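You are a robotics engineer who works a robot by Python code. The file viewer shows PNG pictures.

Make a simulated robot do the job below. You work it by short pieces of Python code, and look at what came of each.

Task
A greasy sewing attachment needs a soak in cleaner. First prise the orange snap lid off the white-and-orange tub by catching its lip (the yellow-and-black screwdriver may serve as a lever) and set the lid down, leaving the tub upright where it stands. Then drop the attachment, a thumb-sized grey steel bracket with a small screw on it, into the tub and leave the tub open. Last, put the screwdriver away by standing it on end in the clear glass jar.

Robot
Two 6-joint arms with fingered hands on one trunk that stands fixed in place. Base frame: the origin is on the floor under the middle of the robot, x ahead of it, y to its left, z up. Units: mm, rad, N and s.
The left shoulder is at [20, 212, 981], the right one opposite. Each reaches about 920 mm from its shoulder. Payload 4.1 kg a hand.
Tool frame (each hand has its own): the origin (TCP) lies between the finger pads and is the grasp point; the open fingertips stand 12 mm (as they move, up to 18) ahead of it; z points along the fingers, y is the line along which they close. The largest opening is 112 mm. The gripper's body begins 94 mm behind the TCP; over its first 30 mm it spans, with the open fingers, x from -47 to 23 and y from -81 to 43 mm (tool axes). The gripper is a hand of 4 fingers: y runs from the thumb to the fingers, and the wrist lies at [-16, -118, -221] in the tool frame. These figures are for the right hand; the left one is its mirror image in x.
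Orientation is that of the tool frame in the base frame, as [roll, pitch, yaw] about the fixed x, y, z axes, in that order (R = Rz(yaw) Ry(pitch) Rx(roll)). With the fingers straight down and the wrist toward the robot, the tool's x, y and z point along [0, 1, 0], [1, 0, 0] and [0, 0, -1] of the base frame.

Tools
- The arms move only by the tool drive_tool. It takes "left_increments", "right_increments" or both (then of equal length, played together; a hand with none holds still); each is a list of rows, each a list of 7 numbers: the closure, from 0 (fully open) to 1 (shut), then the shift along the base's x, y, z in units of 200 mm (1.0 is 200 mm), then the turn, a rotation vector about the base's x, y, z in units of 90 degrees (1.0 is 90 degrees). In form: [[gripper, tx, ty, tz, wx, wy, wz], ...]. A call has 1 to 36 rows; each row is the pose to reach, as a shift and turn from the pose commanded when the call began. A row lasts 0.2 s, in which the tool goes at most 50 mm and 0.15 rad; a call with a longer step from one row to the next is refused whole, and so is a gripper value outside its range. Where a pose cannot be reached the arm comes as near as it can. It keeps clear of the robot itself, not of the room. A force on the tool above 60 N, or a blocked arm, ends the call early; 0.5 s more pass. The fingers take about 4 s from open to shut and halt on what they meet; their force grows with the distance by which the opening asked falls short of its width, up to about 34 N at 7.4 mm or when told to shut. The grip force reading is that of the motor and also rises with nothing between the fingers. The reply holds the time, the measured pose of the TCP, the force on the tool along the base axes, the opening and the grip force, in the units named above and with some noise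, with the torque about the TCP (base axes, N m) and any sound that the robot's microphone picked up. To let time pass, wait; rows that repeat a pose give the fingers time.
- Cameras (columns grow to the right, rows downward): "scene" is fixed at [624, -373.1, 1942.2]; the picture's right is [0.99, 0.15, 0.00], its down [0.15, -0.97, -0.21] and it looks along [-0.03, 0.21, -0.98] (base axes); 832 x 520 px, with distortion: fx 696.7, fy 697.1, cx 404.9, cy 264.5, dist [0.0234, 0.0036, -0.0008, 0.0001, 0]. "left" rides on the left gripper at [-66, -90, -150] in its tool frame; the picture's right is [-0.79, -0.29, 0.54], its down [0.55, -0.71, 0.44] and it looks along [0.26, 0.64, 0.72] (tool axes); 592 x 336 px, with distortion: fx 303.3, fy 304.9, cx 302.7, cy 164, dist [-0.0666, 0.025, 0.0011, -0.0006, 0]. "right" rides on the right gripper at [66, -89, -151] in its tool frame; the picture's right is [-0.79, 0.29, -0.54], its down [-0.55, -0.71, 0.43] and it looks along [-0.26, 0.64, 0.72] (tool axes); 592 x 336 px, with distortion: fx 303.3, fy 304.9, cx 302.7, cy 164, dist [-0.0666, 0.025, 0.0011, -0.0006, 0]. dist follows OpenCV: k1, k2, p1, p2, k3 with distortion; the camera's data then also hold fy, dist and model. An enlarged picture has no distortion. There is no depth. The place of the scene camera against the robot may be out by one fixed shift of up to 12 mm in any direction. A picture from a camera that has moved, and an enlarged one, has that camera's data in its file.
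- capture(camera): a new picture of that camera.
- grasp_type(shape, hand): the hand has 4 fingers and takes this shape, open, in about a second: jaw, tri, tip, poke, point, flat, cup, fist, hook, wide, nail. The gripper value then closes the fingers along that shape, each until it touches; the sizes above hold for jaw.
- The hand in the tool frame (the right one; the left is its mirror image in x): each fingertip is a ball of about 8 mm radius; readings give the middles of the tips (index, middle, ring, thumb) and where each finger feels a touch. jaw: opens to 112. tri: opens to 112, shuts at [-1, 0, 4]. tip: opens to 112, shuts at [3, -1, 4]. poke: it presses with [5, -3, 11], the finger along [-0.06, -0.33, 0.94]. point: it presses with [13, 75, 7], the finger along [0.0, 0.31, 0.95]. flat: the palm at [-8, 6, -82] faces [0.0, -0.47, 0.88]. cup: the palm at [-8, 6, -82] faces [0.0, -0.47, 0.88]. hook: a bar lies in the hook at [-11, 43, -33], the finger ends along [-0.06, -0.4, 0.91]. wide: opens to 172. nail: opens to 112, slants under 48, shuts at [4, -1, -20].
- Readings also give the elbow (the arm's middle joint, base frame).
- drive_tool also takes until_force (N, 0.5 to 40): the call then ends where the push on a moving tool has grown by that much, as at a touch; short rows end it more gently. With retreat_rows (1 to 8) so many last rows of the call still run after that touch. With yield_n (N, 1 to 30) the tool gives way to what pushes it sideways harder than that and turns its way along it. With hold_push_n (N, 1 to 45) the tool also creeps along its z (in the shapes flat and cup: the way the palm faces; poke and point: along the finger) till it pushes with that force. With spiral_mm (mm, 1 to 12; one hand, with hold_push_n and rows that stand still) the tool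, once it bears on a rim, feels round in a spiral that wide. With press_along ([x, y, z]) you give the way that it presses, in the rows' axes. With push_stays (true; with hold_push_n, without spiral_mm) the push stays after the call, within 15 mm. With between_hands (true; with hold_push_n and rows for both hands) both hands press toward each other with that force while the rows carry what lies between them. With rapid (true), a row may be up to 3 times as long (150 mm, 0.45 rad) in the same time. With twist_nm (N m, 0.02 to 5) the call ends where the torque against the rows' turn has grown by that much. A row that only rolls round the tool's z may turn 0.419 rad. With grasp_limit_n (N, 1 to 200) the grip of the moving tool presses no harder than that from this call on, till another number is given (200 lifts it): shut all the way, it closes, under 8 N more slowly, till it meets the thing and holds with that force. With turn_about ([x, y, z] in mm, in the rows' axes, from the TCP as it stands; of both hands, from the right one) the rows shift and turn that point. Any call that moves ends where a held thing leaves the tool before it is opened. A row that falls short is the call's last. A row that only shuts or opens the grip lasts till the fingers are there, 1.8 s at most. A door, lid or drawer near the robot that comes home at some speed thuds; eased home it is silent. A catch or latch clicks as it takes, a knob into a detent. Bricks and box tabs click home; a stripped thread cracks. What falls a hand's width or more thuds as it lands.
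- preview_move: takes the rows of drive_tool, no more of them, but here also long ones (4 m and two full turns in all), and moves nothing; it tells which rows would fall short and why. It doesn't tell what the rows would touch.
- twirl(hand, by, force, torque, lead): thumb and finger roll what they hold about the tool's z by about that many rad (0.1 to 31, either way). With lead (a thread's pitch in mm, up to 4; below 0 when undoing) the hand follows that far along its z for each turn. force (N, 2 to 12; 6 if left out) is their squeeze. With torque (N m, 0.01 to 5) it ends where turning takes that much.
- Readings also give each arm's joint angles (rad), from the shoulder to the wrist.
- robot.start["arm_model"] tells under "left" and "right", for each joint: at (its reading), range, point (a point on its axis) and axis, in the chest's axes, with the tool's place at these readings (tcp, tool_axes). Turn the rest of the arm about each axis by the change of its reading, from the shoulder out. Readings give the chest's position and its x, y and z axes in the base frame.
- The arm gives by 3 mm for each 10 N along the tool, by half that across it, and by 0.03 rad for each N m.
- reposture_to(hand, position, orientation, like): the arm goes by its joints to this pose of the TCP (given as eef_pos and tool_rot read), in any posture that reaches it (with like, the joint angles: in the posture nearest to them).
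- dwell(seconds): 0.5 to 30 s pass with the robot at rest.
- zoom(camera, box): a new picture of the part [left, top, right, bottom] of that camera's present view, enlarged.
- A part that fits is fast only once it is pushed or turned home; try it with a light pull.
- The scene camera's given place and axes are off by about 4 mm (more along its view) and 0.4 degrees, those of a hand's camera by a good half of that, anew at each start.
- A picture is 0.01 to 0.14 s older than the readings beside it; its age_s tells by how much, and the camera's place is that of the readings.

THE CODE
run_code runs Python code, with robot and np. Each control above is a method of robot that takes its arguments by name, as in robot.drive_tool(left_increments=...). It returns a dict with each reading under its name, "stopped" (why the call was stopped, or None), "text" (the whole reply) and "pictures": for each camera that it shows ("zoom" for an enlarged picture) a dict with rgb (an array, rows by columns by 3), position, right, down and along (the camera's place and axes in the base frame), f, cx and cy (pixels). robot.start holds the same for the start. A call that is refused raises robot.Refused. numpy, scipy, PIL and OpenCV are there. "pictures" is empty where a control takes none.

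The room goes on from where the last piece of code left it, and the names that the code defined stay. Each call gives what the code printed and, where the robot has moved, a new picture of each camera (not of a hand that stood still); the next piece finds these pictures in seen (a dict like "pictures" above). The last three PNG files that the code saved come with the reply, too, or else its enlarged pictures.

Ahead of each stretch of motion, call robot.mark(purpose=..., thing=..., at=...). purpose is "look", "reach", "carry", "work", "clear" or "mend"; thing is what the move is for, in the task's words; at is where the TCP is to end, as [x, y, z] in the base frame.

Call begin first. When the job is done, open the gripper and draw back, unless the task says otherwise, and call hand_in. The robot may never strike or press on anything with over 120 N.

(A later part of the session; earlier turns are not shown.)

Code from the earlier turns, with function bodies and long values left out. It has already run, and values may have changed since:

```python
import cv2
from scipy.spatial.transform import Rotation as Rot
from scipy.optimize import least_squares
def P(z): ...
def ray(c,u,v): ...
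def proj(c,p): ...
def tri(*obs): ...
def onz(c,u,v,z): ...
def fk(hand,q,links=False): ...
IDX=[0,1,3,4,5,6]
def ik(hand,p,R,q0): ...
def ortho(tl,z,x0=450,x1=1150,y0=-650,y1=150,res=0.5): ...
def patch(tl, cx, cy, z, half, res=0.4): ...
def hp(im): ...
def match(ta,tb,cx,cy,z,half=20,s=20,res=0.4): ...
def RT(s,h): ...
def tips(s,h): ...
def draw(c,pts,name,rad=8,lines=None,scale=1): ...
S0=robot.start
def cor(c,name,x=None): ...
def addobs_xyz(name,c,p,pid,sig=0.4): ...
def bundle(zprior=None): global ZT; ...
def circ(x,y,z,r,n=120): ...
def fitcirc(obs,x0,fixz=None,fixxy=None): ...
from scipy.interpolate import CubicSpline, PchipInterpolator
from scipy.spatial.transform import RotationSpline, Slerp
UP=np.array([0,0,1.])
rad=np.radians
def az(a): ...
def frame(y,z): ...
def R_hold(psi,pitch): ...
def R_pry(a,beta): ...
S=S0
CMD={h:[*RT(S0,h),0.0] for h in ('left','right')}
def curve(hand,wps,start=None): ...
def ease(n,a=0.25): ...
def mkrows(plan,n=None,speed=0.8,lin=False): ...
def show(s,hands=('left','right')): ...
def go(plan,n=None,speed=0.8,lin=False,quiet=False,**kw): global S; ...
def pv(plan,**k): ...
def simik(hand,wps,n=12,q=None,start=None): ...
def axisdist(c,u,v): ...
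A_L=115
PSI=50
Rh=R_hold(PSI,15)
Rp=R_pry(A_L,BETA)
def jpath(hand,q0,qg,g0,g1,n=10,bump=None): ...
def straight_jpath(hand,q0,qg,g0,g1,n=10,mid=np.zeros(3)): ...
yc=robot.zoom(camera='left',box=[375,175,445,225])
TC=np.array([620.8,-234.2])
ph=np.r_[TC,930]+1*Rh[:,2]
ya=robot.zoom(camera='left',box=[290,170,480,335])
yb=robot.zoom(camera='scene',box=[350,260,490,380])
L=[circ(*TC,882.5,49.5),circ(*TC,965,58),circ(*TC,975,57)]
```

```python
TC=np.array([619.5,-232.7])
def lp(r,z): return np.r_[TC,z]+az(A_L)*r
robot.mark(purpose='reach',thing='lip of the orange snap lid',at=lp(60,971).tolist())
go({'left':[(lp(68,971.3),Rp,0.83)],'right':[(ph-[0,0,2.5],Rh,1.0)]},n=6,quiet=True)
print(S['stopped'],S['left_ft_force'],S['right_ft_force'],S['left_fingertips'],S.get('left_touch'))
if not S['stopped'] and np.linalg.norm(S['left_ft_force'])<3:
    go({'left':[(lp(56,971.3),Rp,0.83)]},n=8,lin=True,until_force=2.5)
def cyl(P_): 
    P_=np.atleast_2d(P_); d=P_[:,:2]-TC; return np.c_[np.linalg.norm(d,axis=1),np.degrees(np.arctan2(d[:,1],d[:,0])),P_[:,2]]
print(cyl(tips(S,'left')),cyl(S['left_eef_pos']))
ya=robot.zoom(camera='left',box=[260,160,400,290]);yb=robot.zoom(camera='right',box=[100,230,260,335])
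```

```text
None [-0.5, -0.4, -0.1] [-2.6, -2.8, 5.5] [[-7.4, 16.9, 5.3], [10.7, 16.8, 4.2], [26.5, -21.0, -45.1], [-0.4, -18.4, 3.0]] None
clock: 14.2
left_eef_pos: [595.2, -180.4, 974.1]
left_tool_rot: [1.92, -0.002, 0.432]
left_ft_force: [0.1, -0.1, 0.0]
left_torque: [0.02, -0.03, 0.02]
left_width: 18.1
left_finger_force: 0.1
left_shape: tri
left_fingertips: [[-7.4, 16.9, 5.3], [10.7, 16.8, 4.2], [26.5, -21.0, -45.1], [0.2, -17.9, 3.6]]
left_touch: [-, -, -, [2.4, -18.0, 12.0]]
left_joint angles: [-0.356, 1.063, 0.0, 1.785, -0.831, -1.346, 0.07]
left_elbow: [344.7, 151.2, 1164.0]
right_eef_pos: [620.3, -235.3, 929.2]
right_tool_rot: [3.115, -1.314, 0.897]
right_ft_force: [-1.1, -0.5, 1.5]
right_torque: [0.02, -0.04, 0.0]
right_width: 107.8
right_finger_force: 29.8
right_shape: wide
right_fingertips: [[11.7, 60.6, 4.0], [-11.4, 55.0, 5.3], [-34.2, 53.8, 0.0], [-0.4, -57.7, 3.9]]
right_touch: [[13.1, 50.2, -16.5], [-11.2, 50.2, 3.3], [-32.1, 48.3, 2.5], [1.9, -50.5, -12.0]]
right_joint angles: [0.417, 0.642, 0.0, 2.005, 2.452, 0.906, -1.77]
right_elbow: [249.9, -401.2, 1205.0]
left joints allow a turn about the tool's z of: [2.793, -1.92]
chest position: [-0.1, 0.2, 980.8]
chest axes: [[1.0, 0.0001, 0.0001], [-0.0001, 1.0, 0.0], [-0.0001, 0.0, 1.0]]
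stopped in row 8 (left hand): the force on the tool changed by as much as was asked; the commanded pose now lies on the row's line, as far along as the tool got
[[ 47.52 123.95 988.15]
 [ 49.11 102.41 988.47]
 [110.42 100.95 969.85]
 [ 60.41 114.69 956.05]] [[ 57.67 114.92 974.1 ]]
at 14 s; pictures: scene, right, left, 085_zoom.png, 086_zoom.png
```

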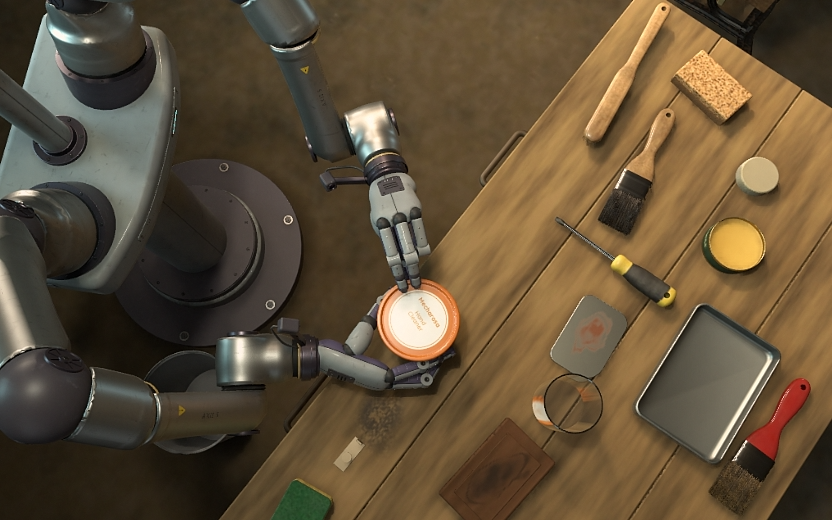

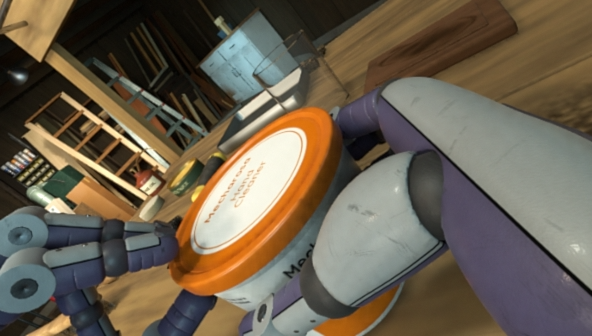

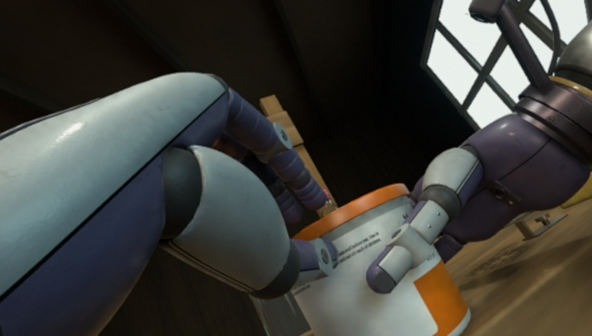

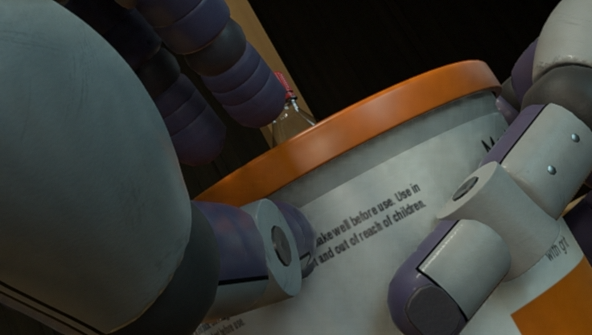

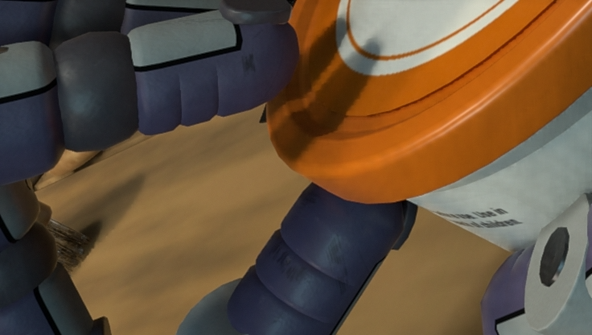

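```python
BETA=16; Rp=R_pry(A_L,BETA)
robot.mark(purpose='work',thing='prise the orange snap lid off by its lip',at=lp(58,990).tolist())
go({'left':[(lp(60.3,970.5),Rp,0.945)],'right':[(ph-[0,0,5],Rh,1.0)]},n=5)
print(cyl(tips(S,'left')),cyl(S['left_eef_pos']))
def touches(s,h):
    p,R=RT(s,h); return [None if t is None or isinstance(t,str) else p+R@np.array(t) for t in (s.get(h+'_touch') or [])]
print([None if t is None else cyl(t)[0] for t in touches(S,'left')])
ya=robot.zoom(camera='left',box=[260,160,400,290]);yb=robot.zoom(camera='right',box=[100,230,260,335])
```

```text
clock: 15.7
left_eef_pos: [592.9, -177.8, 970.7]
left_tool_rot: [1.85, 0.004, 0.438]
left_ft_force: [-0.2, -0.1, 2.2]
left_torque: [-0.04, 0.02, -0.09]
left_width: 9.1
left_finger_force: 20.1
left_shape: tri
left_fingertips: [[-7.3, 9.8, 3.1], [12.1, 9.2, 1.0], [27.2, -24.7, -59.9], [-2.6, -2.4, -0.4]]
left_touch: [[-6.6, 4.8, 4.4], [9.6, 5.2, 3.7], -, [2.3, -3.5, 7.2]]
left_joint angles: [-0.344, 1.101, 0.0, 1.784, -0.826, -1.442, 0.045]
left_elbow: [349.3, 150.2, 1148.6]
right_eef_pos: [620.1, -236.0, 928.0]
right_tool_rot: [3.108, -1.314, 0.904]
right_ft_force: [0.9, -0.8, 5.4]
right_torque: [-0.01, 0.0, 0.04]
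right_width: 107.8
right_finger_force: 29.9
right_shape: wide
right_fingertips: [[11.7, 60.6, 4.0], [-11.4, 55.0, 5.3], [-33.1, 53.6, 1.1], [0.9, -58.1, 4.2]]
right_touch: [[12.9, 49.8, -15.7], [-11.0, 50.1, 4.3], [-32.0, 49.5, 1.4], [2.1, -50.7, -11.0]]
right_joint angles: [0.419, 0.644, 0.0, 2.004, 2.452, 0.908, -1.772]
right_elbow: [250.2, -405.2, 1204.2]
left joints allow a turn about the tool's z of: [2.967, -2.094]
right joints allow a turn about the tool's z of: [0.524, -2.618]
chest position: [-0.1, 0.2, 980.8]
chest axes: [[1.0, -0.0001, 0.0001], [0.0001, 1.0, 0.0], [-0.0001, 0.0, 1.0]]
[[ 55.9  123.4  979.3 ]
 [ 58.61 103.95 979.22]
 [128.13 103.22 963.36]
 [ 62.14 118.24 968.51]] [[ 61.   115.85 970.7 ]]
[array([ 55.94, 122.69, 974.13]), array([ 56.7 , 106.15, 974.64]), None, array([ 55.06, 113.56, 965.34])]
at 16 s; pictures: scene, left, 089_zoom.png, 090_zoom.png
```

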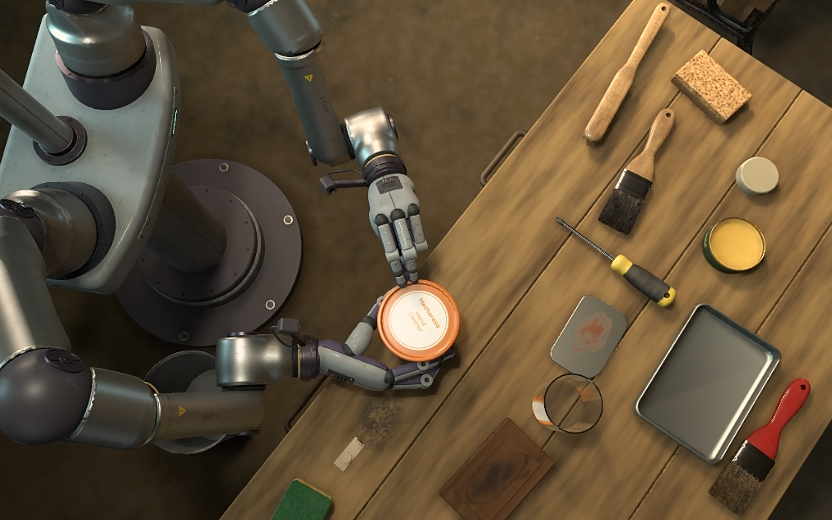

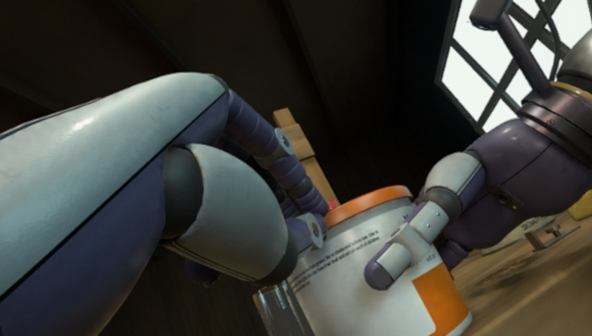

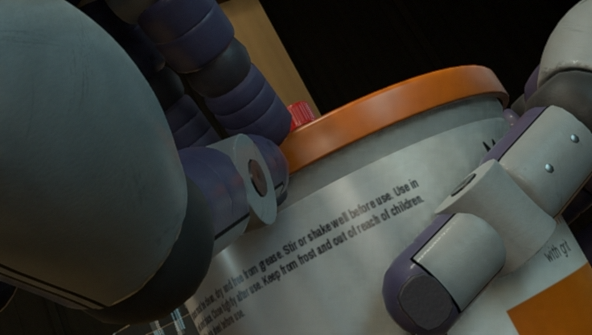

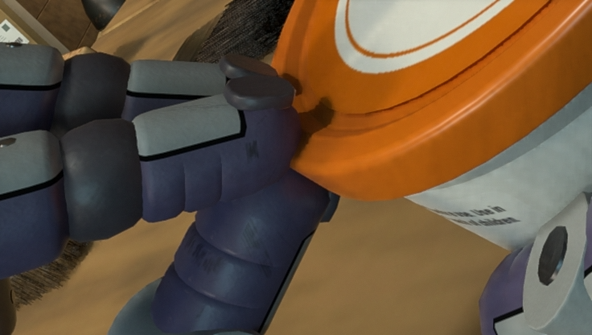

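```python
def st(h='left'):
    print('stop',S['stopped'],'|',[l for l in S['text'].split('\n') if not l.startswith(('left','right','chest','clock'))])
    for k in ('left','right'): print(k,S[k+'_eef_pos'],'F',S[k+'_ft_force'],'T',S[k+'_torque'],'w',S[k+'_width'],'ff',S[k+'_finger_force'])
    print(S[h+'_fingertips'],S.get(h+'_touch'))
go({'left':[(lp(58.5,977.5),Rp,0.945)]},n=6,lin=True,quiet=True)
st();print(cyl(tips(S,'left')));print([None if t is None else cyl(t)[0] for t in touches(S,'left')])
ya=robot.zoom(camera='left',box=[260,160,430,300]);yb=robot.zoom(camera='right',box=[100,230,260,335])
```

```text
stop None | []
left [592.2, -178.5, 973.7] F [-1.1, 4.3, -4.0] T [-0.01, 0.06, -0.1] w 9.4 ff 13.7
right [620.3, -236.5, 928.2] F [1.1, -2.7, 4.3] T [0.05, 0.08, 0.05] w 107.8 ff 30.4
[[-7.4, 6.7, 3.0], [11.0, 7.1, 0.9], [27.8, -24.5, -63.7], [-0.8, -5.8, 0.7]] [[-5.9, 2.4, 4.6], [10.1, 2.7, 4.9], None, [1.9, -4.5, 7.6]]
[[ 56.63 124.34 979.33]
 [ 58.56 105.95 980.19]
 [131.3  103.69 967.95]
 [ 61.68 117.48 967.94]]
[array([ 56.09, 122.91, 974.74]), array([ 55.84, 106.47, 974.85]), None, array([ 54.64, 114.96, 967.23])]
at 17 s; pictures: scene, left, 093_zoom.png, 094_zoom.png
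```

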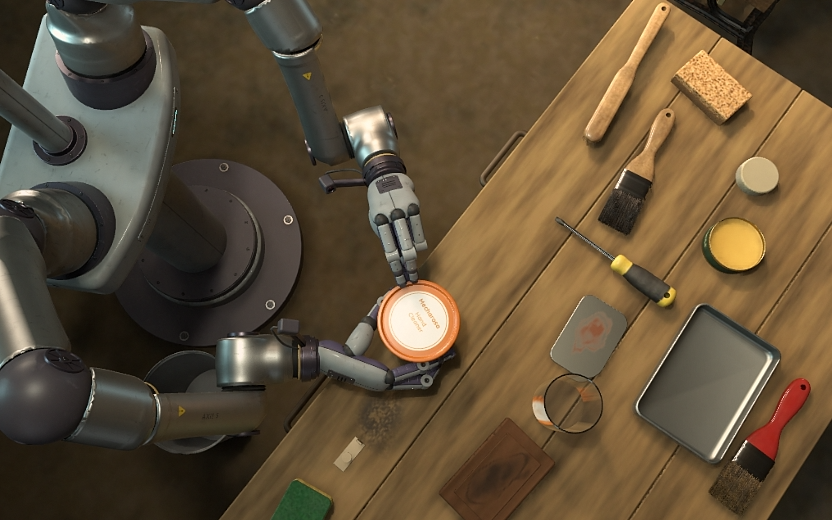

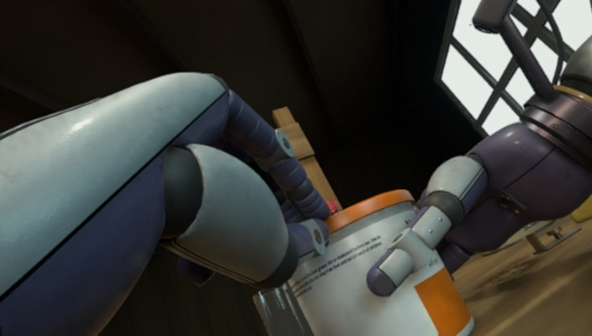

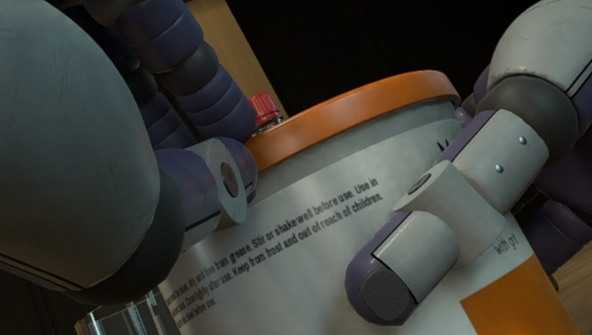

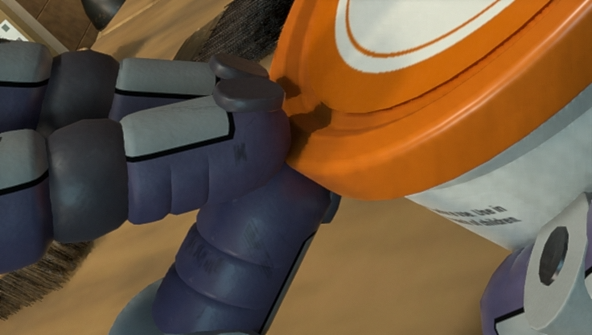

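```python
go({'left':[(lp(57.5,986.5),Rp,0.945)],'right':[(ph-[0,0,8],Rh,1.0)]},n=7,lin=True,quiet=True)
st();print(cyl(tips(S,'left')));print([None if t is None else cyl(t)[0] for t in touches(S,'left')])
ya=robot.zoom(camera='left',box=[260,160,430,300]);yb=robot.zoom(camera='right',box=[100,230,260,335])
```

```text
stop stopped in row 7 (left hand): the held thing left the tool; the commanded pose is now the measured one | ['heard: pop', 'stopped in row 7 (left hand): the held thing left the tool; the commanded pose is now the measured one']
left [595.7, -180.7, 985.8] F [-0.6, -0.6, 1.4] T [-0.01, -0.01, 0.0] w 5.0 ff 0.0
right [620.6, -236.3, 929.0] F [0.4, -1.3, 2.0] T [0.14, 0.19, -0.05] w 107.8 ff 29.9
[[-6.5, 11.1, 4.2], [11.5, 10.7, 5.6], [27.5, -20.5, -45.7], [0.1, -10.1, 3.0]] [None, None, None, [-3.8, -14.7, 11.1]]
[[ 50.45 121.89 995.34]
 [ 50.3  101.26 994.5 ]
 [110.36 100.39 978.58]
 [ 57.09 114.53 975.26]]
[None, None, None, array([ 50.68, 118.91, 968.63])]
at 20 s; pictures: scene, left, 097_zoom.png, 098_zoom.png
```

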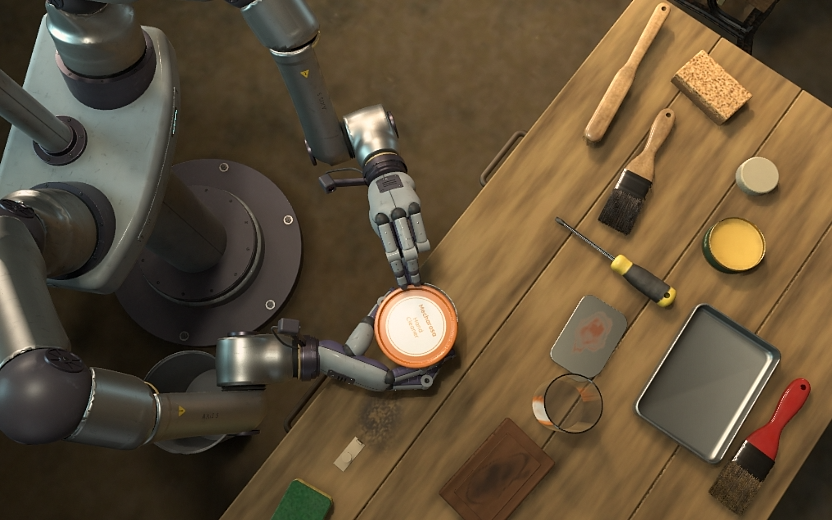

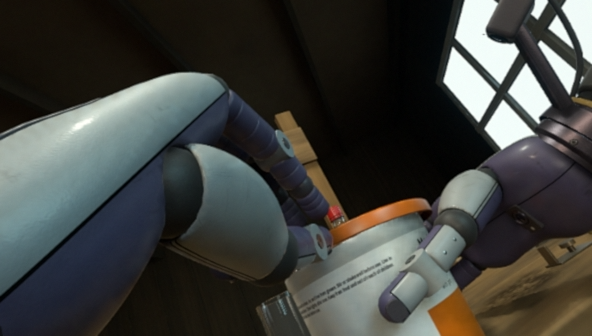

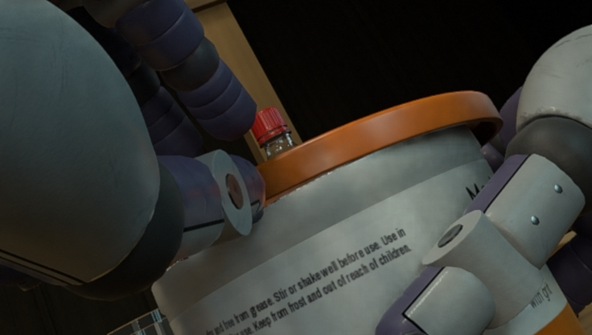

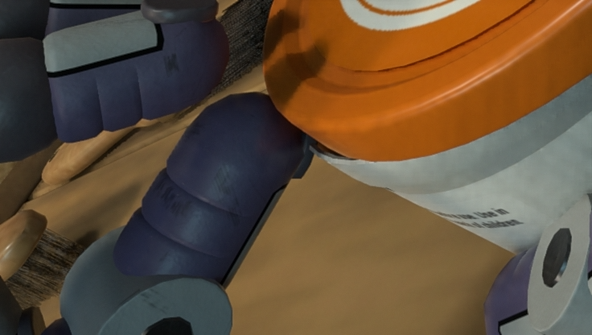

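```python
print(S['right_touch'],S['left_joint angles'])
yc=cor(robot.zoom(camera='scene',box=[350,270,490,390]),'scene')
yd=cor(robot.zoom(camera='right',box=[160,95,370,310]),'right')
ye=cor(robot.zoom(camera='left',box=[290,170,480,300]),'left')
draw(yc,[],'a.png',lines=[circ(*TC,970,54)]);draw(yd,[],'b.png',scale=2);draw(ye,[],'c.png',scale=2)
```

```text
[[13.1, 49.7, -16.2], [-11.1, 50.1, 3.9], [-31.6, 48.4, 1.9], [1.5, -51.2, -11.2]] [-0.363, 1.073, 0.0, 1.778, -0.81, -1.415, 0.065]
at 20 s; pictures: a.png, b.png, c.png
```

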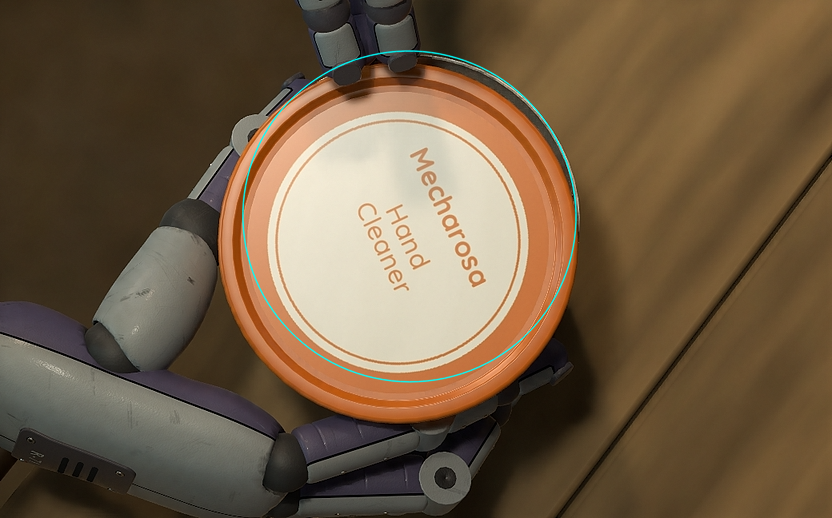

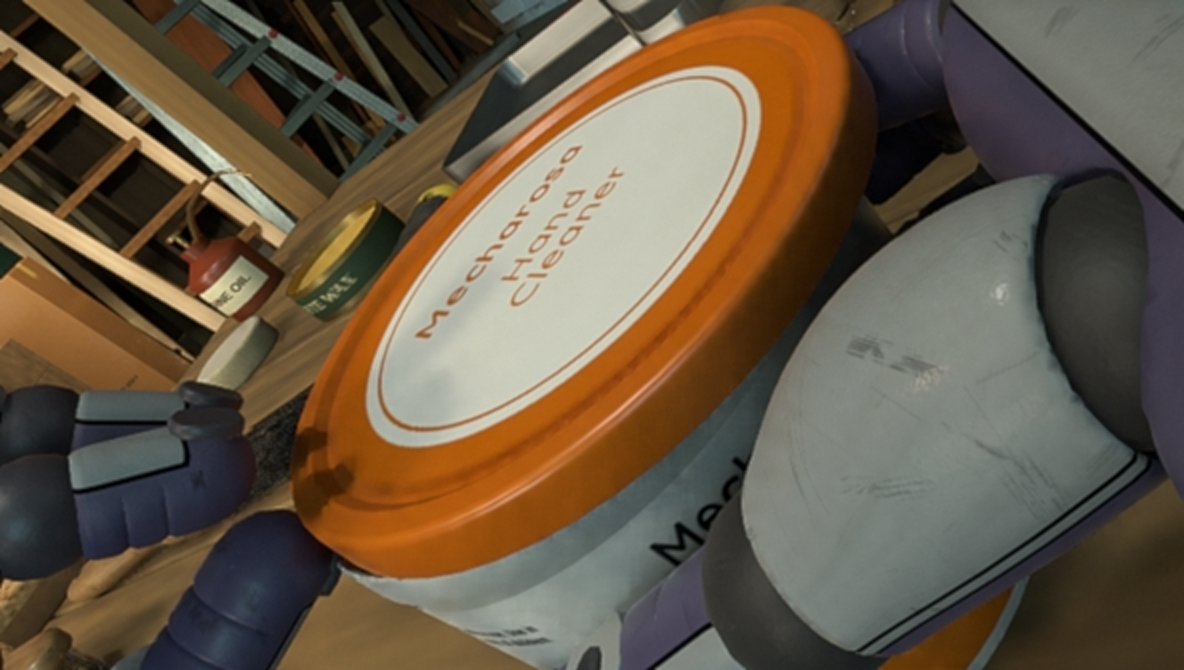

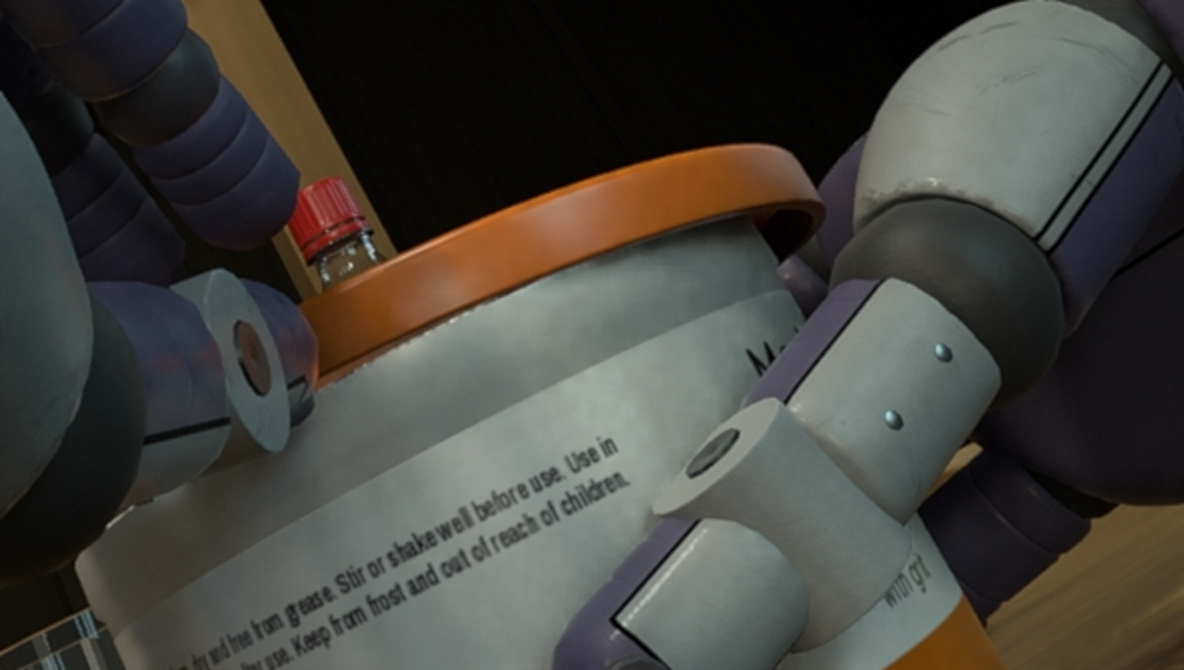

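```python
def label_pts(c,seed):
    im=c['rgb'].astype(int); m=((im[...,2]>0.62*im[...,0])&(im.sum(2)>250)).astype(np.uint8)
    m=cv2.morphologyEx(m,cv2.MORPH_CLOSE,np.ones((7,7),np.uint8))
    cs,_=cv2.findContours(m,cv2.RETR_EXTERNAL,cv2.CHAIN_APPROX_NONE)
    return [k for k in cs if cv2.pointPolygonTest(k,seed,False)>0][0][::12,0]
def fitdisc(obs,x0):
    rays=[ray(c,u,v) for c,L in obs for u,v in L]
    def f(x):
        n=np.array([x[3],x[4],1]);n/=np.linalg.norm(n)
        return [np.linalg.norm(o+d*((x[:3]-o)@n)/(d@n)-x[:3])-x[5] for o,d in rays]
    s=least_squares(f,x0,loss='soft_l1');return s.x,np.std(s.fun)
LD,e=fitdisc([(yc,label_pts(yc,(400,240))),(yd,label_pts(yd,(280,130)))],[616,-242,975,0,0,42]);print(LD,e)
nl=np.array([LD[3],LD[4],1]);nl/=np.linalg.norm(nl)
qn=np.array(S['left_joint angles'])
for ya_ in (-20,-35):
  Rg=frame(az(ya_),-nl); pg=LD[:3]+nl*1
  for qi in (qn,S0['left_joint angles']):
    q,e=ik('left',pg+[0,0,45],Rg,qi);print(ya_,q,e)
  for tgt in ([715,-125],[705,-115]):
    print(' down',ik('left',np.r_[tgt,895],frame(az(ya_),-UP),q))
```

```text
[ 616.84 -242.99  976.83   -0.02   -0.04   42.1 ] 2.0501731834103696
-20 [-0.85  1.31  0.    0.36 -0.6   1.13  0.53] 12.792118243078322
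-20 [-0.85  1.31  0.    0.36 -0.6   1.13  0.53] 12.792118240536965
 down (array([-0.57,  1.42,  0.  ,  0.34, -0.48,  0.95,  0.31]), 1.5923587291243861)
 down (array([-0.56,  1.26,  0.  ,  0.72, -0.56,  0.76,  0.44]), 2.4980872306062804e-13)
-35 [-0.82  1.3   0.    0.32 -0.42  1.1   0.2 ] 13.30188845707138
-35 [-0.82  1.3   0.    0.32 -0.42  1.1   0.2 ] 13.301888457635206
 down (array([-0.53,  1.41,  0.  ,  0.29, -0.26,  0.95, -0.07]), 6.763036926663753)
 down (array([-0.53,  1.34,  0.  ,  0.45, -0.26,  0.89, -0.06]), 4.869813310857839e-12)
at 20 s; pictures: none, as the robot has not moved
```

```python
pl=CMD['left'][0]; Rl=CMD['left'][1]
planL=[(pl+az(A_L)*45+[0,0,10],Rl,0.8),(np.array([520,95,1040.]),R_pry(105,25),0.3)]
simik('left',planL,n=4)
pr,Rr=RT(S,'right'); CMD['right']=[pr,Rr,0.36]
planR=[(pr-az(PSI)*8,Rr,0.1)]
r=robot.preview_move(**mkrows({'right':planR,'left':planL})); print(r['text'][:200])
if r['text'].startswith('every row'):
    robot.mark(purpose='clear',thing='white-and-orange tub',at=[520,95,1040])
    go({'right':planR,'left':planL},quiet=True); st('right')
    yc=cor(robot.zoom(camera='scene',box=[310,260,500,410]),'scene')
```

```text
0.25 [ 568. -115. 1001.] [-0.26  0.93  1.99 -0.91 -1.48  0.03] 0.0 elb [ 330.  201. 1189.] w5 [480. 114. 949.] w6 [507.  55. 974.]
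0.5 [ 547.  -48. 1015.] [-0.11  0.8   2.12 -1.08 -1.48  0.06] 0.0 elb [ 310.  261. 1211.] w5 [465. 186. 970.] w6 [491. 125. 993.]
0.75 [ 530.   22. 1028.] [ 0.06  0.68  2.14 -1.33 -1.44  0.19] 0.0 elb [ 282.  318. 1226.] w5 [461. 262. 996.] w6 [ 484.  199. 1015.]
1.0 [ 520.   95. 1040.] [ 0.24  0.6   2.03 -1.61 -1.45  0.42] 0.0 elb [ 255.  363. 1230.] w5 [ 471.  341. 1026.] w6 [ 489.  275. 1041.]
every row is in reach
left fingertips at the last pose, as now bent (base frame): [[515.0, 85.0, 1048.0], [533.0, 88.0, 1048.0], [533.0, 149.0, 1040.0], [519.0, 96.0, 1030.0]]
right fingertips at the 
stop None | []
left [518.1, 94.1, 1041.4] F [-0.5, -0.1, -0.4] T [-0.02, -0.03, -0.01] w 79.1 ff 0.1
right [615.7, -242.3, 928.7] F [0.0, 0.2, 0.3] T [0.01, -0.03, -0.05] w 154.1 ff 0.0
[[14.0, 84.0, -10.7], [-10.9, 85.0, -10.1], [-35.9, 85.1, -13.5], [0.1, -85.7, -12.0]] None
at 22 s; pictures: scene, right, left, 105_zoom.png
```

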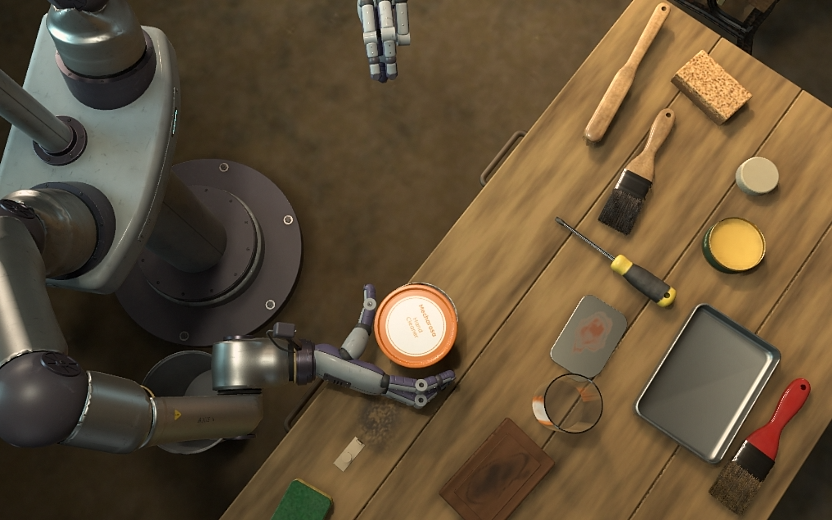

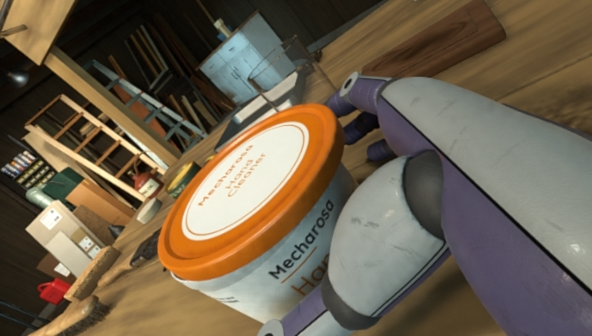

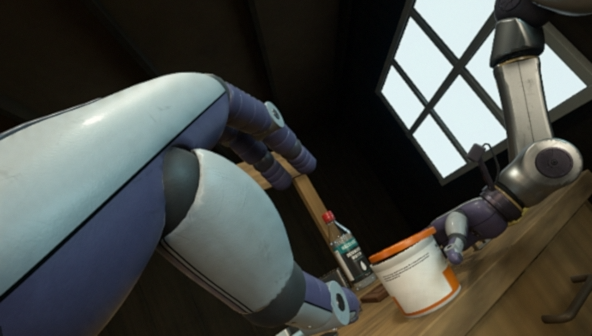

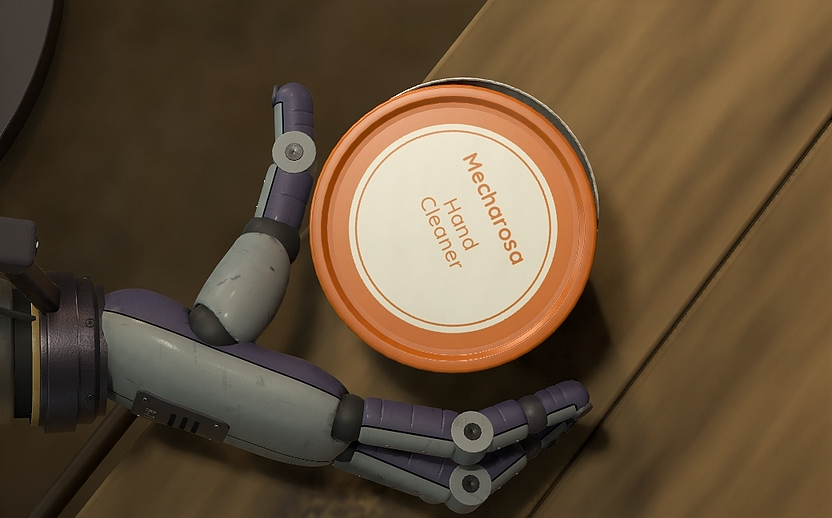

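```python
yd=cor(robot.zoom(camera='right',box=[150,95,360,300]),'right')
ye=cor(robot.zoom(camera='left',box=[355,215,470,325]),'left')
LD,e=fitdisc([(yc,label_pts(yc,(450,230))),(yd,label_pts(yd,(280,130)))],[616,-242,975,0,0,42]);print(LD,e)
nl=np.array([LD[3],LD[4],1]);nl/=np.linalg.norm(nl)
def circn(c,n,r):
    F=frame([0,1,0],n); return c+circ(0,0,0,r)@F.T
L=[circn(LD[:3]-7.8*nl,nl,58),circn(LD[:3]+2.2*nl,nl,57),circn(LD[:3],nl,LD[5])]
draw(yd,[],'b.png',lines=L,scale=2);draw(ye,[],'c.png',lines=L[:2]+[circ(*TC,882.5,49.5)],scale=2)
```

```text
[ 616.97 -243.4   976.27   -0.04   -0.08   41.75] 0.6583218676546212
at 22 s; pictures: b.png, c.png
```

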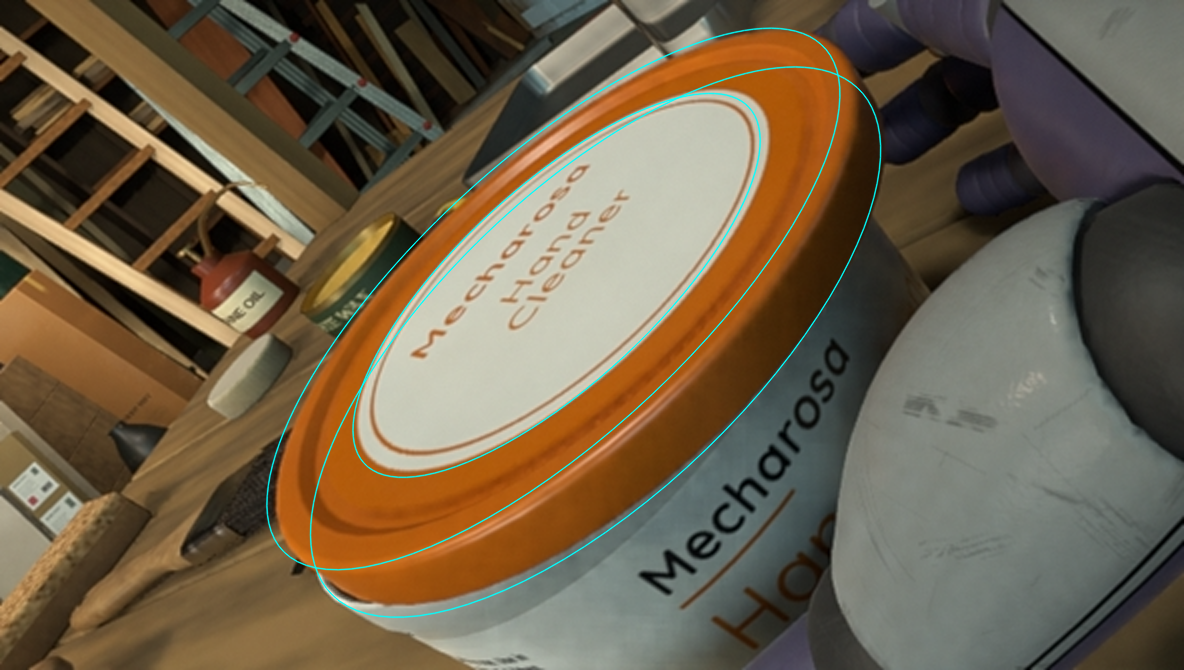

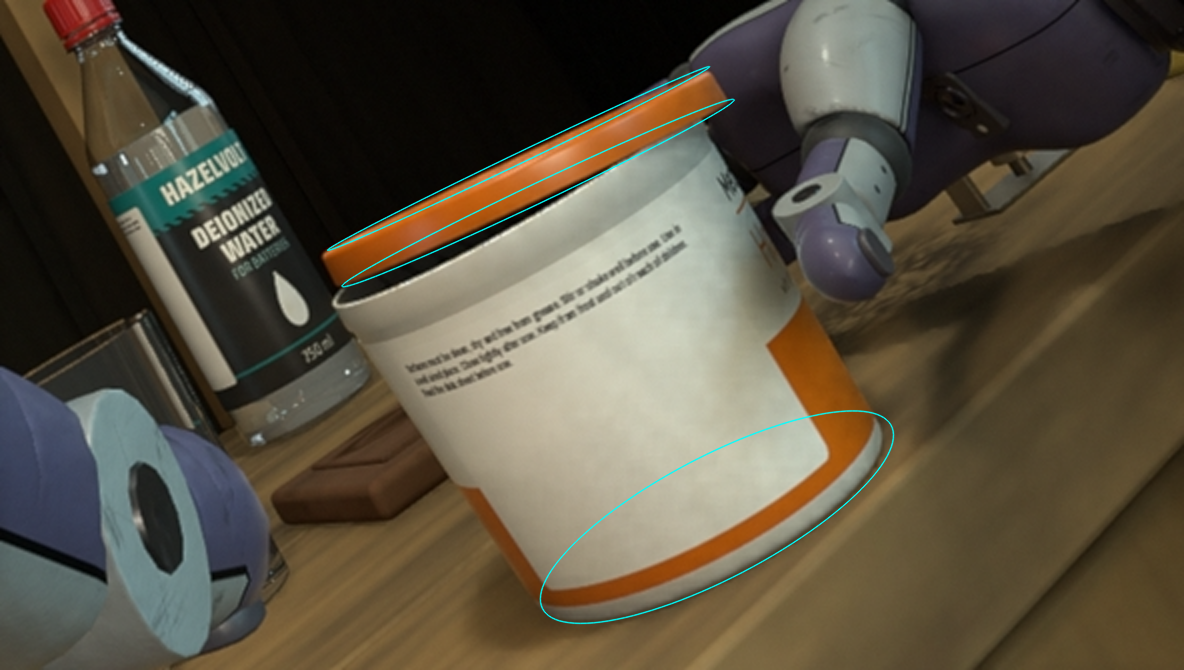

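```python
LC=np.array([617.3,-243.2,976.2])
Rg=frame(az(-25),-nl); pg=LC-0.5*nl+2*Rg[:,0]
pr,Rr,_=CMD['right']
sl=Slerp([0,1],Rot.from_matrix([Rr,Rg]))
planR=[(pr-az(PSI)*16+[0,0,22],sl(0.18).as_matrix(),0.1),(pg-az(PSI)*8+[0,0,3],sl(0.6).as_matrix(),0.12),(pg,Rg,0.2)]
simik('right',planR,n=6)
r=robot.preview_move(**mkrows({'right':planR})); print(r['text'][:200])
if r['text'].startswith('every row'):
    robot.mark(purpose='reach',thing='orange snap lid',at=pg.tolist())
    go({'right':planR},quiet=True); st('right')
    print((tips(S,'right')-LC)@Rg)
    ye=cor(robot.zoom(camera='left',box=[340,190,470,300]),'left')
    draw(ye,tips(S,'right'),'c.png',lines=L[:2],scale=2)
```

```text
0.17 [ 605. -255.  950.] [ 0.4   0.48  1.97  2.33  0.61 -1.73] 0.0 elb [ 209. -394. 1248.] w5 [ 384. -343. 1030.] w6 [ 448. -330. 1006.]
0.33 [ 607. -253.  965.] [ 0.29  0.4   1.85  2.14  0.28 -1.59] 0.0 elb [ 192. -373. 1272.] w5 [ 400. -333. 1084.] w6 [ 461. -322. 1051.]
0.5 [ 611. -249.  977.] [ 0.21  0.37  1.83  2.48  0.05 -2.03] 9.3 elb [ 185. -359. 1282.] w5 [ 417. -301. 1126.] w6 [ 474. -297. 1086.]
0.67 [ 614. -246.  979.] [ 0.15  0.39  1.7   2.63 -0.21 -2.31] 0.0 elb [ 194. -350. 1282.] w5 [ 446. -288. 1161.] w6 [ 497. -287. 1113.]
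0.83 [ 616. -244.  978.] [ 0.05  0.44  1.54  2.45 -0.48 -2.24] 0.0 elb [ 212. -331. 1279.] w5 [ 470. -259. 1183.] w6 [ 516. -264. 1130.]
1.0 [ 618. -241.  976.] [-0.04  0.52  1.39  2.35 -0.72 -2.28] 0.0 elb [ 235. -309. 1271.] w5 [ 496. -225. 1195.] w6 [ 536. -238. 1139.]
right hand would fall short: row 7, 8, 9, 10, 11, 12, 13, 14 (row 7: the arm can't take that pose from this posture; short by 5.0 mm and 0.105 rad; another posture of the arm reaches the last pose)
ri
at 22 s; pictures: scene
```

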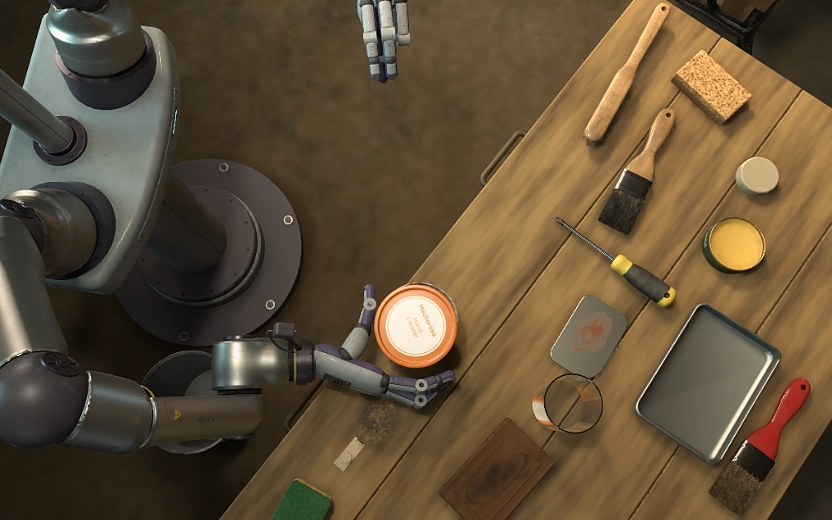

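```python
def allik(hand,p,R):
    sols=[]
    for q4 in (-2.2,-0.8,0.8,2.2):
        for q5 in (-0.8,0.8):
          for q6 in (-2,2):
            q,e=ik(hand,p,R,[0,0.6,0,1.2,q4,q5,q6])
            if e<0.5 and not any(np.abs(q-s).max()<0.05 for s in sols): sols.append(q)
    return sols
SDT=np.array([809.4,-29.6,888]); SDd=az(-30.1)
def R_sd(th,d=SDd): return frame(np.cross(UP,d),d*np.sin(rad(th))-UP*np.cos(rad(th)))
poses={'lid':(pg,Rg),'lid_dn':(np.array([715,-135,892.]),frame(az(-15),-UP)),'br':(np.array([548,-431,886.]),frame(az(-31.6),-UP)),
 'br_up':(np.array([548,-431,1000.]),frame(az(-31.6),-UP)),'tub':(np.r_[TC,985],frame(az(-31.6),-UP)),'sd':(SDT+55*SDd,R_sd(47))}
for k,(p,R) in poses.items():
    print(k,[s[IDX] for s in allik('right',p,R)])
print(S['right_joint angles'])
```

```text
lid [array([-0.17,  0.48,  1.79, -1.2 ,  0.62,  1.47]), array([-0.04,  0.52,  1.39,  2.35, -0.72, -2.28])]
lid_dn [array([-0.27,  0.91,  1.36, -1.16,  0.66,  1.3 ]), array([-0.15,  0.95,  0.93,  2.36, -0.8 , -2.42])]
br [array([ 0.31,  0.4 ,  2.04, -1.79,  0.41,  1.78]), array([ 0.36,  0.44,  1.61,  2.19, -0.45, -2.31])]
br_up [array([ 0.12,  0.28,  1.83, -1.1 ,  0.6 ,  1.14]), array([ 0.3 ,  0.31,  1.46,  2.47, -0.69, -2.62])]
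tub [array([-0.26,  0.54,  1.7 , -1.17,  0.83,  1.51]), array([-0.13,  0.58,  1.27,  2.24, -0.93, -2.13])]
sd [array([-0.3 ,  1.38,  0.48, -0.56,  0.41, -0.8 ])]
[0.436, 0.637, 0.0, 2.011, 2.436, 0.915, -1.766]
at 22 s; pictures: none, as the robot has not moved
```

```python
def wpath(hand,qg,pos_wps,n=12,q0=None,wfun=None):
    # wrist joints linear, first three solved for the wanted TCP path; pos_wps: (s,p,g)
    q0=np.array(S[hand+'_joint angles']) if q0 is None else q0
    q0=ik(hand,CMD[hand][0],CMD[hand][1],q0)[0]
    ts=[0]+[w[0] for w in pos_wps]
    ps=PchipInterpolator(ts,[CMD[hand][0]]+[w[1] for w in pos_wps]); gs=PchipInterpolator(ts,[CMD[hand][2]]+[w[2] for w in pos_wps])
    out=[];x=q0[[0,1,3]];Q=[]
    for s in np.linspace(0,1,n+1)[1:]:
        q=q0+(qg-q0)*(s if wfun is None else wfun(s))
        def f(x):
            q[[0,1,3]]=x;return fk(hand,q)[0]-ps(s)
        x=least_squares(f,x).x;q[[0,1,3]]=x;p,R=fk(hand,q);out.append((p,R,float(gs(s))));Q.append(q.copy())
    return out,np.array(Q)
qg=ik('right',pg,Rg,[0,.5,0,1.4,2.35,-.7,-2.3])[0]
planR,Q=wpath('right',qg,[(0.2,pr-az(PSI)*16+[0,0,22],0.1),(0.6,pg-az(PSI)*8+[0,0,3],0.12),(1,pg,0.2)])
for w,q in zip(planR,Q): print(w[0].round(),w[1][:,1],w[1][:,2],q[IDX])
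r=robot.preview_move(**mkrows({'right':planR})); print(r['text'][:200])
if r['text'].startswith('every row') and max(abs(w[1][2,1]) for w in planR)<0.2:
    robot.mark(purpose='reach',thing='orange snap lid',at=pg.tolist())
    go({'right':planR},quiet=True); st('right');print(S['right_joint angles'])
    print((tips(S,'right')-LC)@Rg)
    ye=cor(robot.zoom(camera='left',box=[340,190,470,300]),'left')
    draw(ye,tips(S,'right'),'c.png',lines=L[:2],scale=2)
```

```text
[ 609. -250.  939.] [ 0.77 -0.64  0.03] [ 0.61  0.71 -0.36] [ 0.42  0.55  2.02  2.43  0.77 -1.8 ]
[ 606. -254.  948.] [ 0.78 -0.63  0.06] [ 0.58  0.67 -0.46] [ 0.4   0.48  2.    2.42  0.64 -1.84]
[ 605. -254.  956.] [ 0.79 -0.6   0.08] [ 0.54  0.63 -0.55] [ 0.36  0.44  1.97  2.41  0.5  -1.89]
[ 607. -253.  963.] [ 0.81 -0.58  0.11] [ 0.5   0.59 -0.63] [ 0.31  0.4   1.93  2.4   0.36 -1.93]
[ 609. -252.  971.] [ 0.83 -0.55  0.12] [ 0.46  0.54 -0.71] [ 0.27  0.38  1.88  2.4   0.23 -1.97]
[ 611. -250.  976.] [ 0.84 -0.52  0.13] [ 0.42  0.48 -0.77] [ 0.22  0.37  1.83  2.39  0.09 -2.02]
[ 613. -248.  979.] [ 0.86 -0.5   0.13] [ 0.37  0.42 -0.83] [ 0.17  0.37  1.77  2.38 -0.04 -2.06]
[ 614. -246.  979.] [ 0.87 -0.47  0.11] [ 0.31  0.35 -0.88] [ 0.13  0.39  1.7   2.38 -0.18 -2.1 ]
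[ 615. -245.  979.] [ 0.89 -0.45  0.09] [ 0.24  0.29 -0.93] [ 0.08  0.41  1.63  2.37 -0.31 -2.15]
[ 616. -244.  978.] [ 0.9  -0.44  0.07] [ 0.18  0.22 -0.96] [ 0.04  0.44  1.56  2.36 -0.45 -2.19]
[ 617. -243.  977.] [ 0.9  -0.43  0.04] [ 0.11  0.15 -0.98] [-0.    0.47  1.48  2.36 -0.58 -2.23]
[ 618. -241.  976.] [ 0.91 -0.42 -0.  ] [ 0.04  0.08 -1.  ] [-0.04  0.52  1.39  2.35 -0.72 -2.28]
every row is in reach
right fingertips at the last pose, as now bent (base frame): [[700.0, -265.0, 988.0], [691.0, -288.0, 985.0], [681.0, -311.0, 986.0], [540.0, -207.0, 987.0]]
stop None | []
left [518.1, 94.2, 1041.4] F [0.2, 0.4, -0.1] T [0.0, 0.0, -0.02] w 80.7 ff 0.1
right [617.9, -239.7, 976.3] F [-0.5, 0.5, 0.3] T [-0.01, 0.01, 0.02] w 138.3 ff 0.1
[[13.1, 73.7, -3.2], [-11.6, 76.4, -4.4], [-36.5, 76.6, -8.9], [-0.2, -75.3, -4.0]] None
[-0.035, 0.511, 0.0, 1.4, 2.349, -0.703, -2.279]
[[ 16.97  72.66  -3.49]
 [ -7.72  75.51  -4.49]
 [-32.66  75.85  -8.78]
 [  2.7  -76.25  -3.38]]
at 26 s; pictures: scene, right, c.png
```

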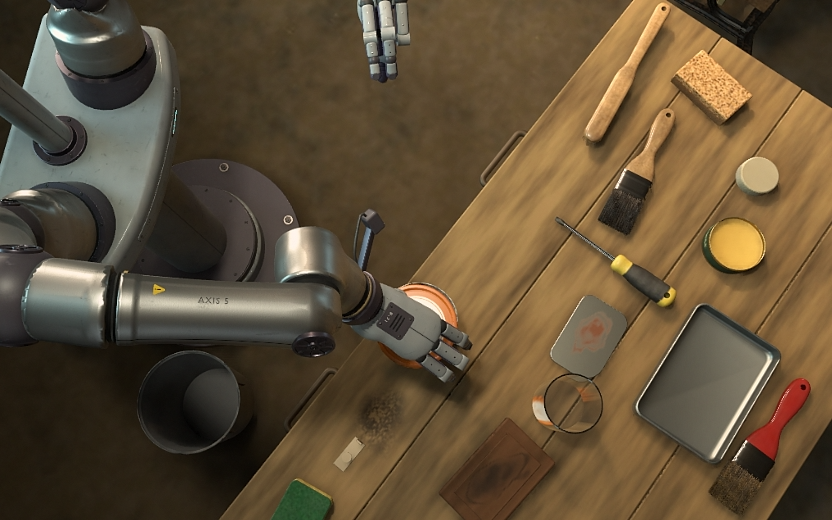

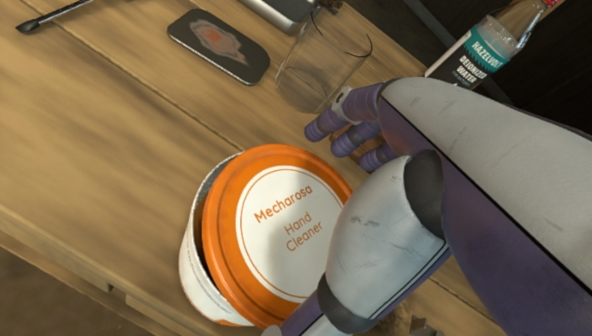

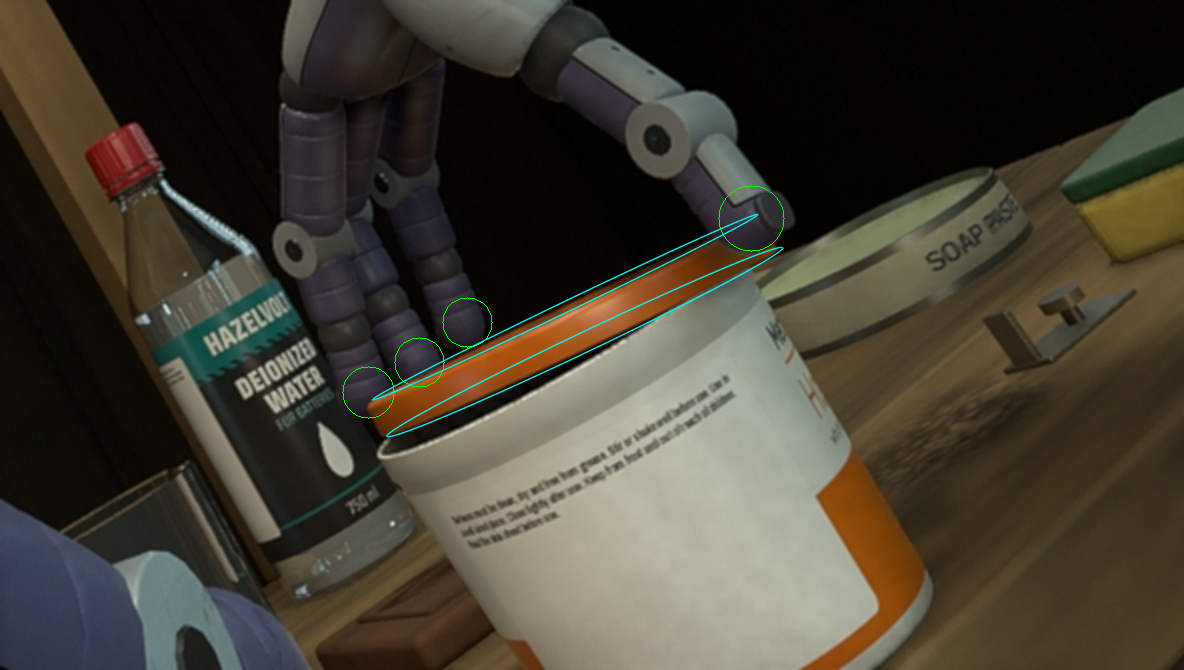

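```python
sd_view1=cor(robot.zoom(camera='right',box=[0,0,110,62]),'right')
pg2=pg-1.2*nl-2*Rg[:,0]
go({'right':[(pg2,Rg,1.0)]},n=2,quiet=True,grasp_limit_n=8); st('right')
print((tips(S,'right')-LC)@Rg)
print([None if t is None else (t-LC)@Rg for t in touches(S,'right')])
ye=cor(robot.zoom(camera='left',box=[350,205,460,285]),'left')
```

```text
stop None | []
left [518.1, 94.1, 1041.3] F [-0.5, 0.1, -0.4] T [0.04, -0.01, 0.0] w 80.7 ff 0.1
right [619.1, -241.0, 974.3] F [2.2, -1.2, 1.4] T [-0.05, -0.02, 0.0] w 118.4 ff 0.0
[[12.3, 65.0, 2.3], [-11.0, 63.8, 3.9], [-32.9, 63.2, -0.6], [-0.4, -70.9, -0.7]] [[11.5, 56.8, -3.0], [-11.2, 57.6, 4.4], None, None]
[[ 15.3   65.63   4.16]
 [ -8.    64.59   5.89]
 [-29.92  64.12   1.51]
 [  1.7  -70.19   1.68]]
[array([14.42, 57.42, -1.11]), array([-8.23, 58.39,  6.41]), None, None]
at 27 s; pictures: scene, right, 115_zoom.png, 117_zoom.png
```

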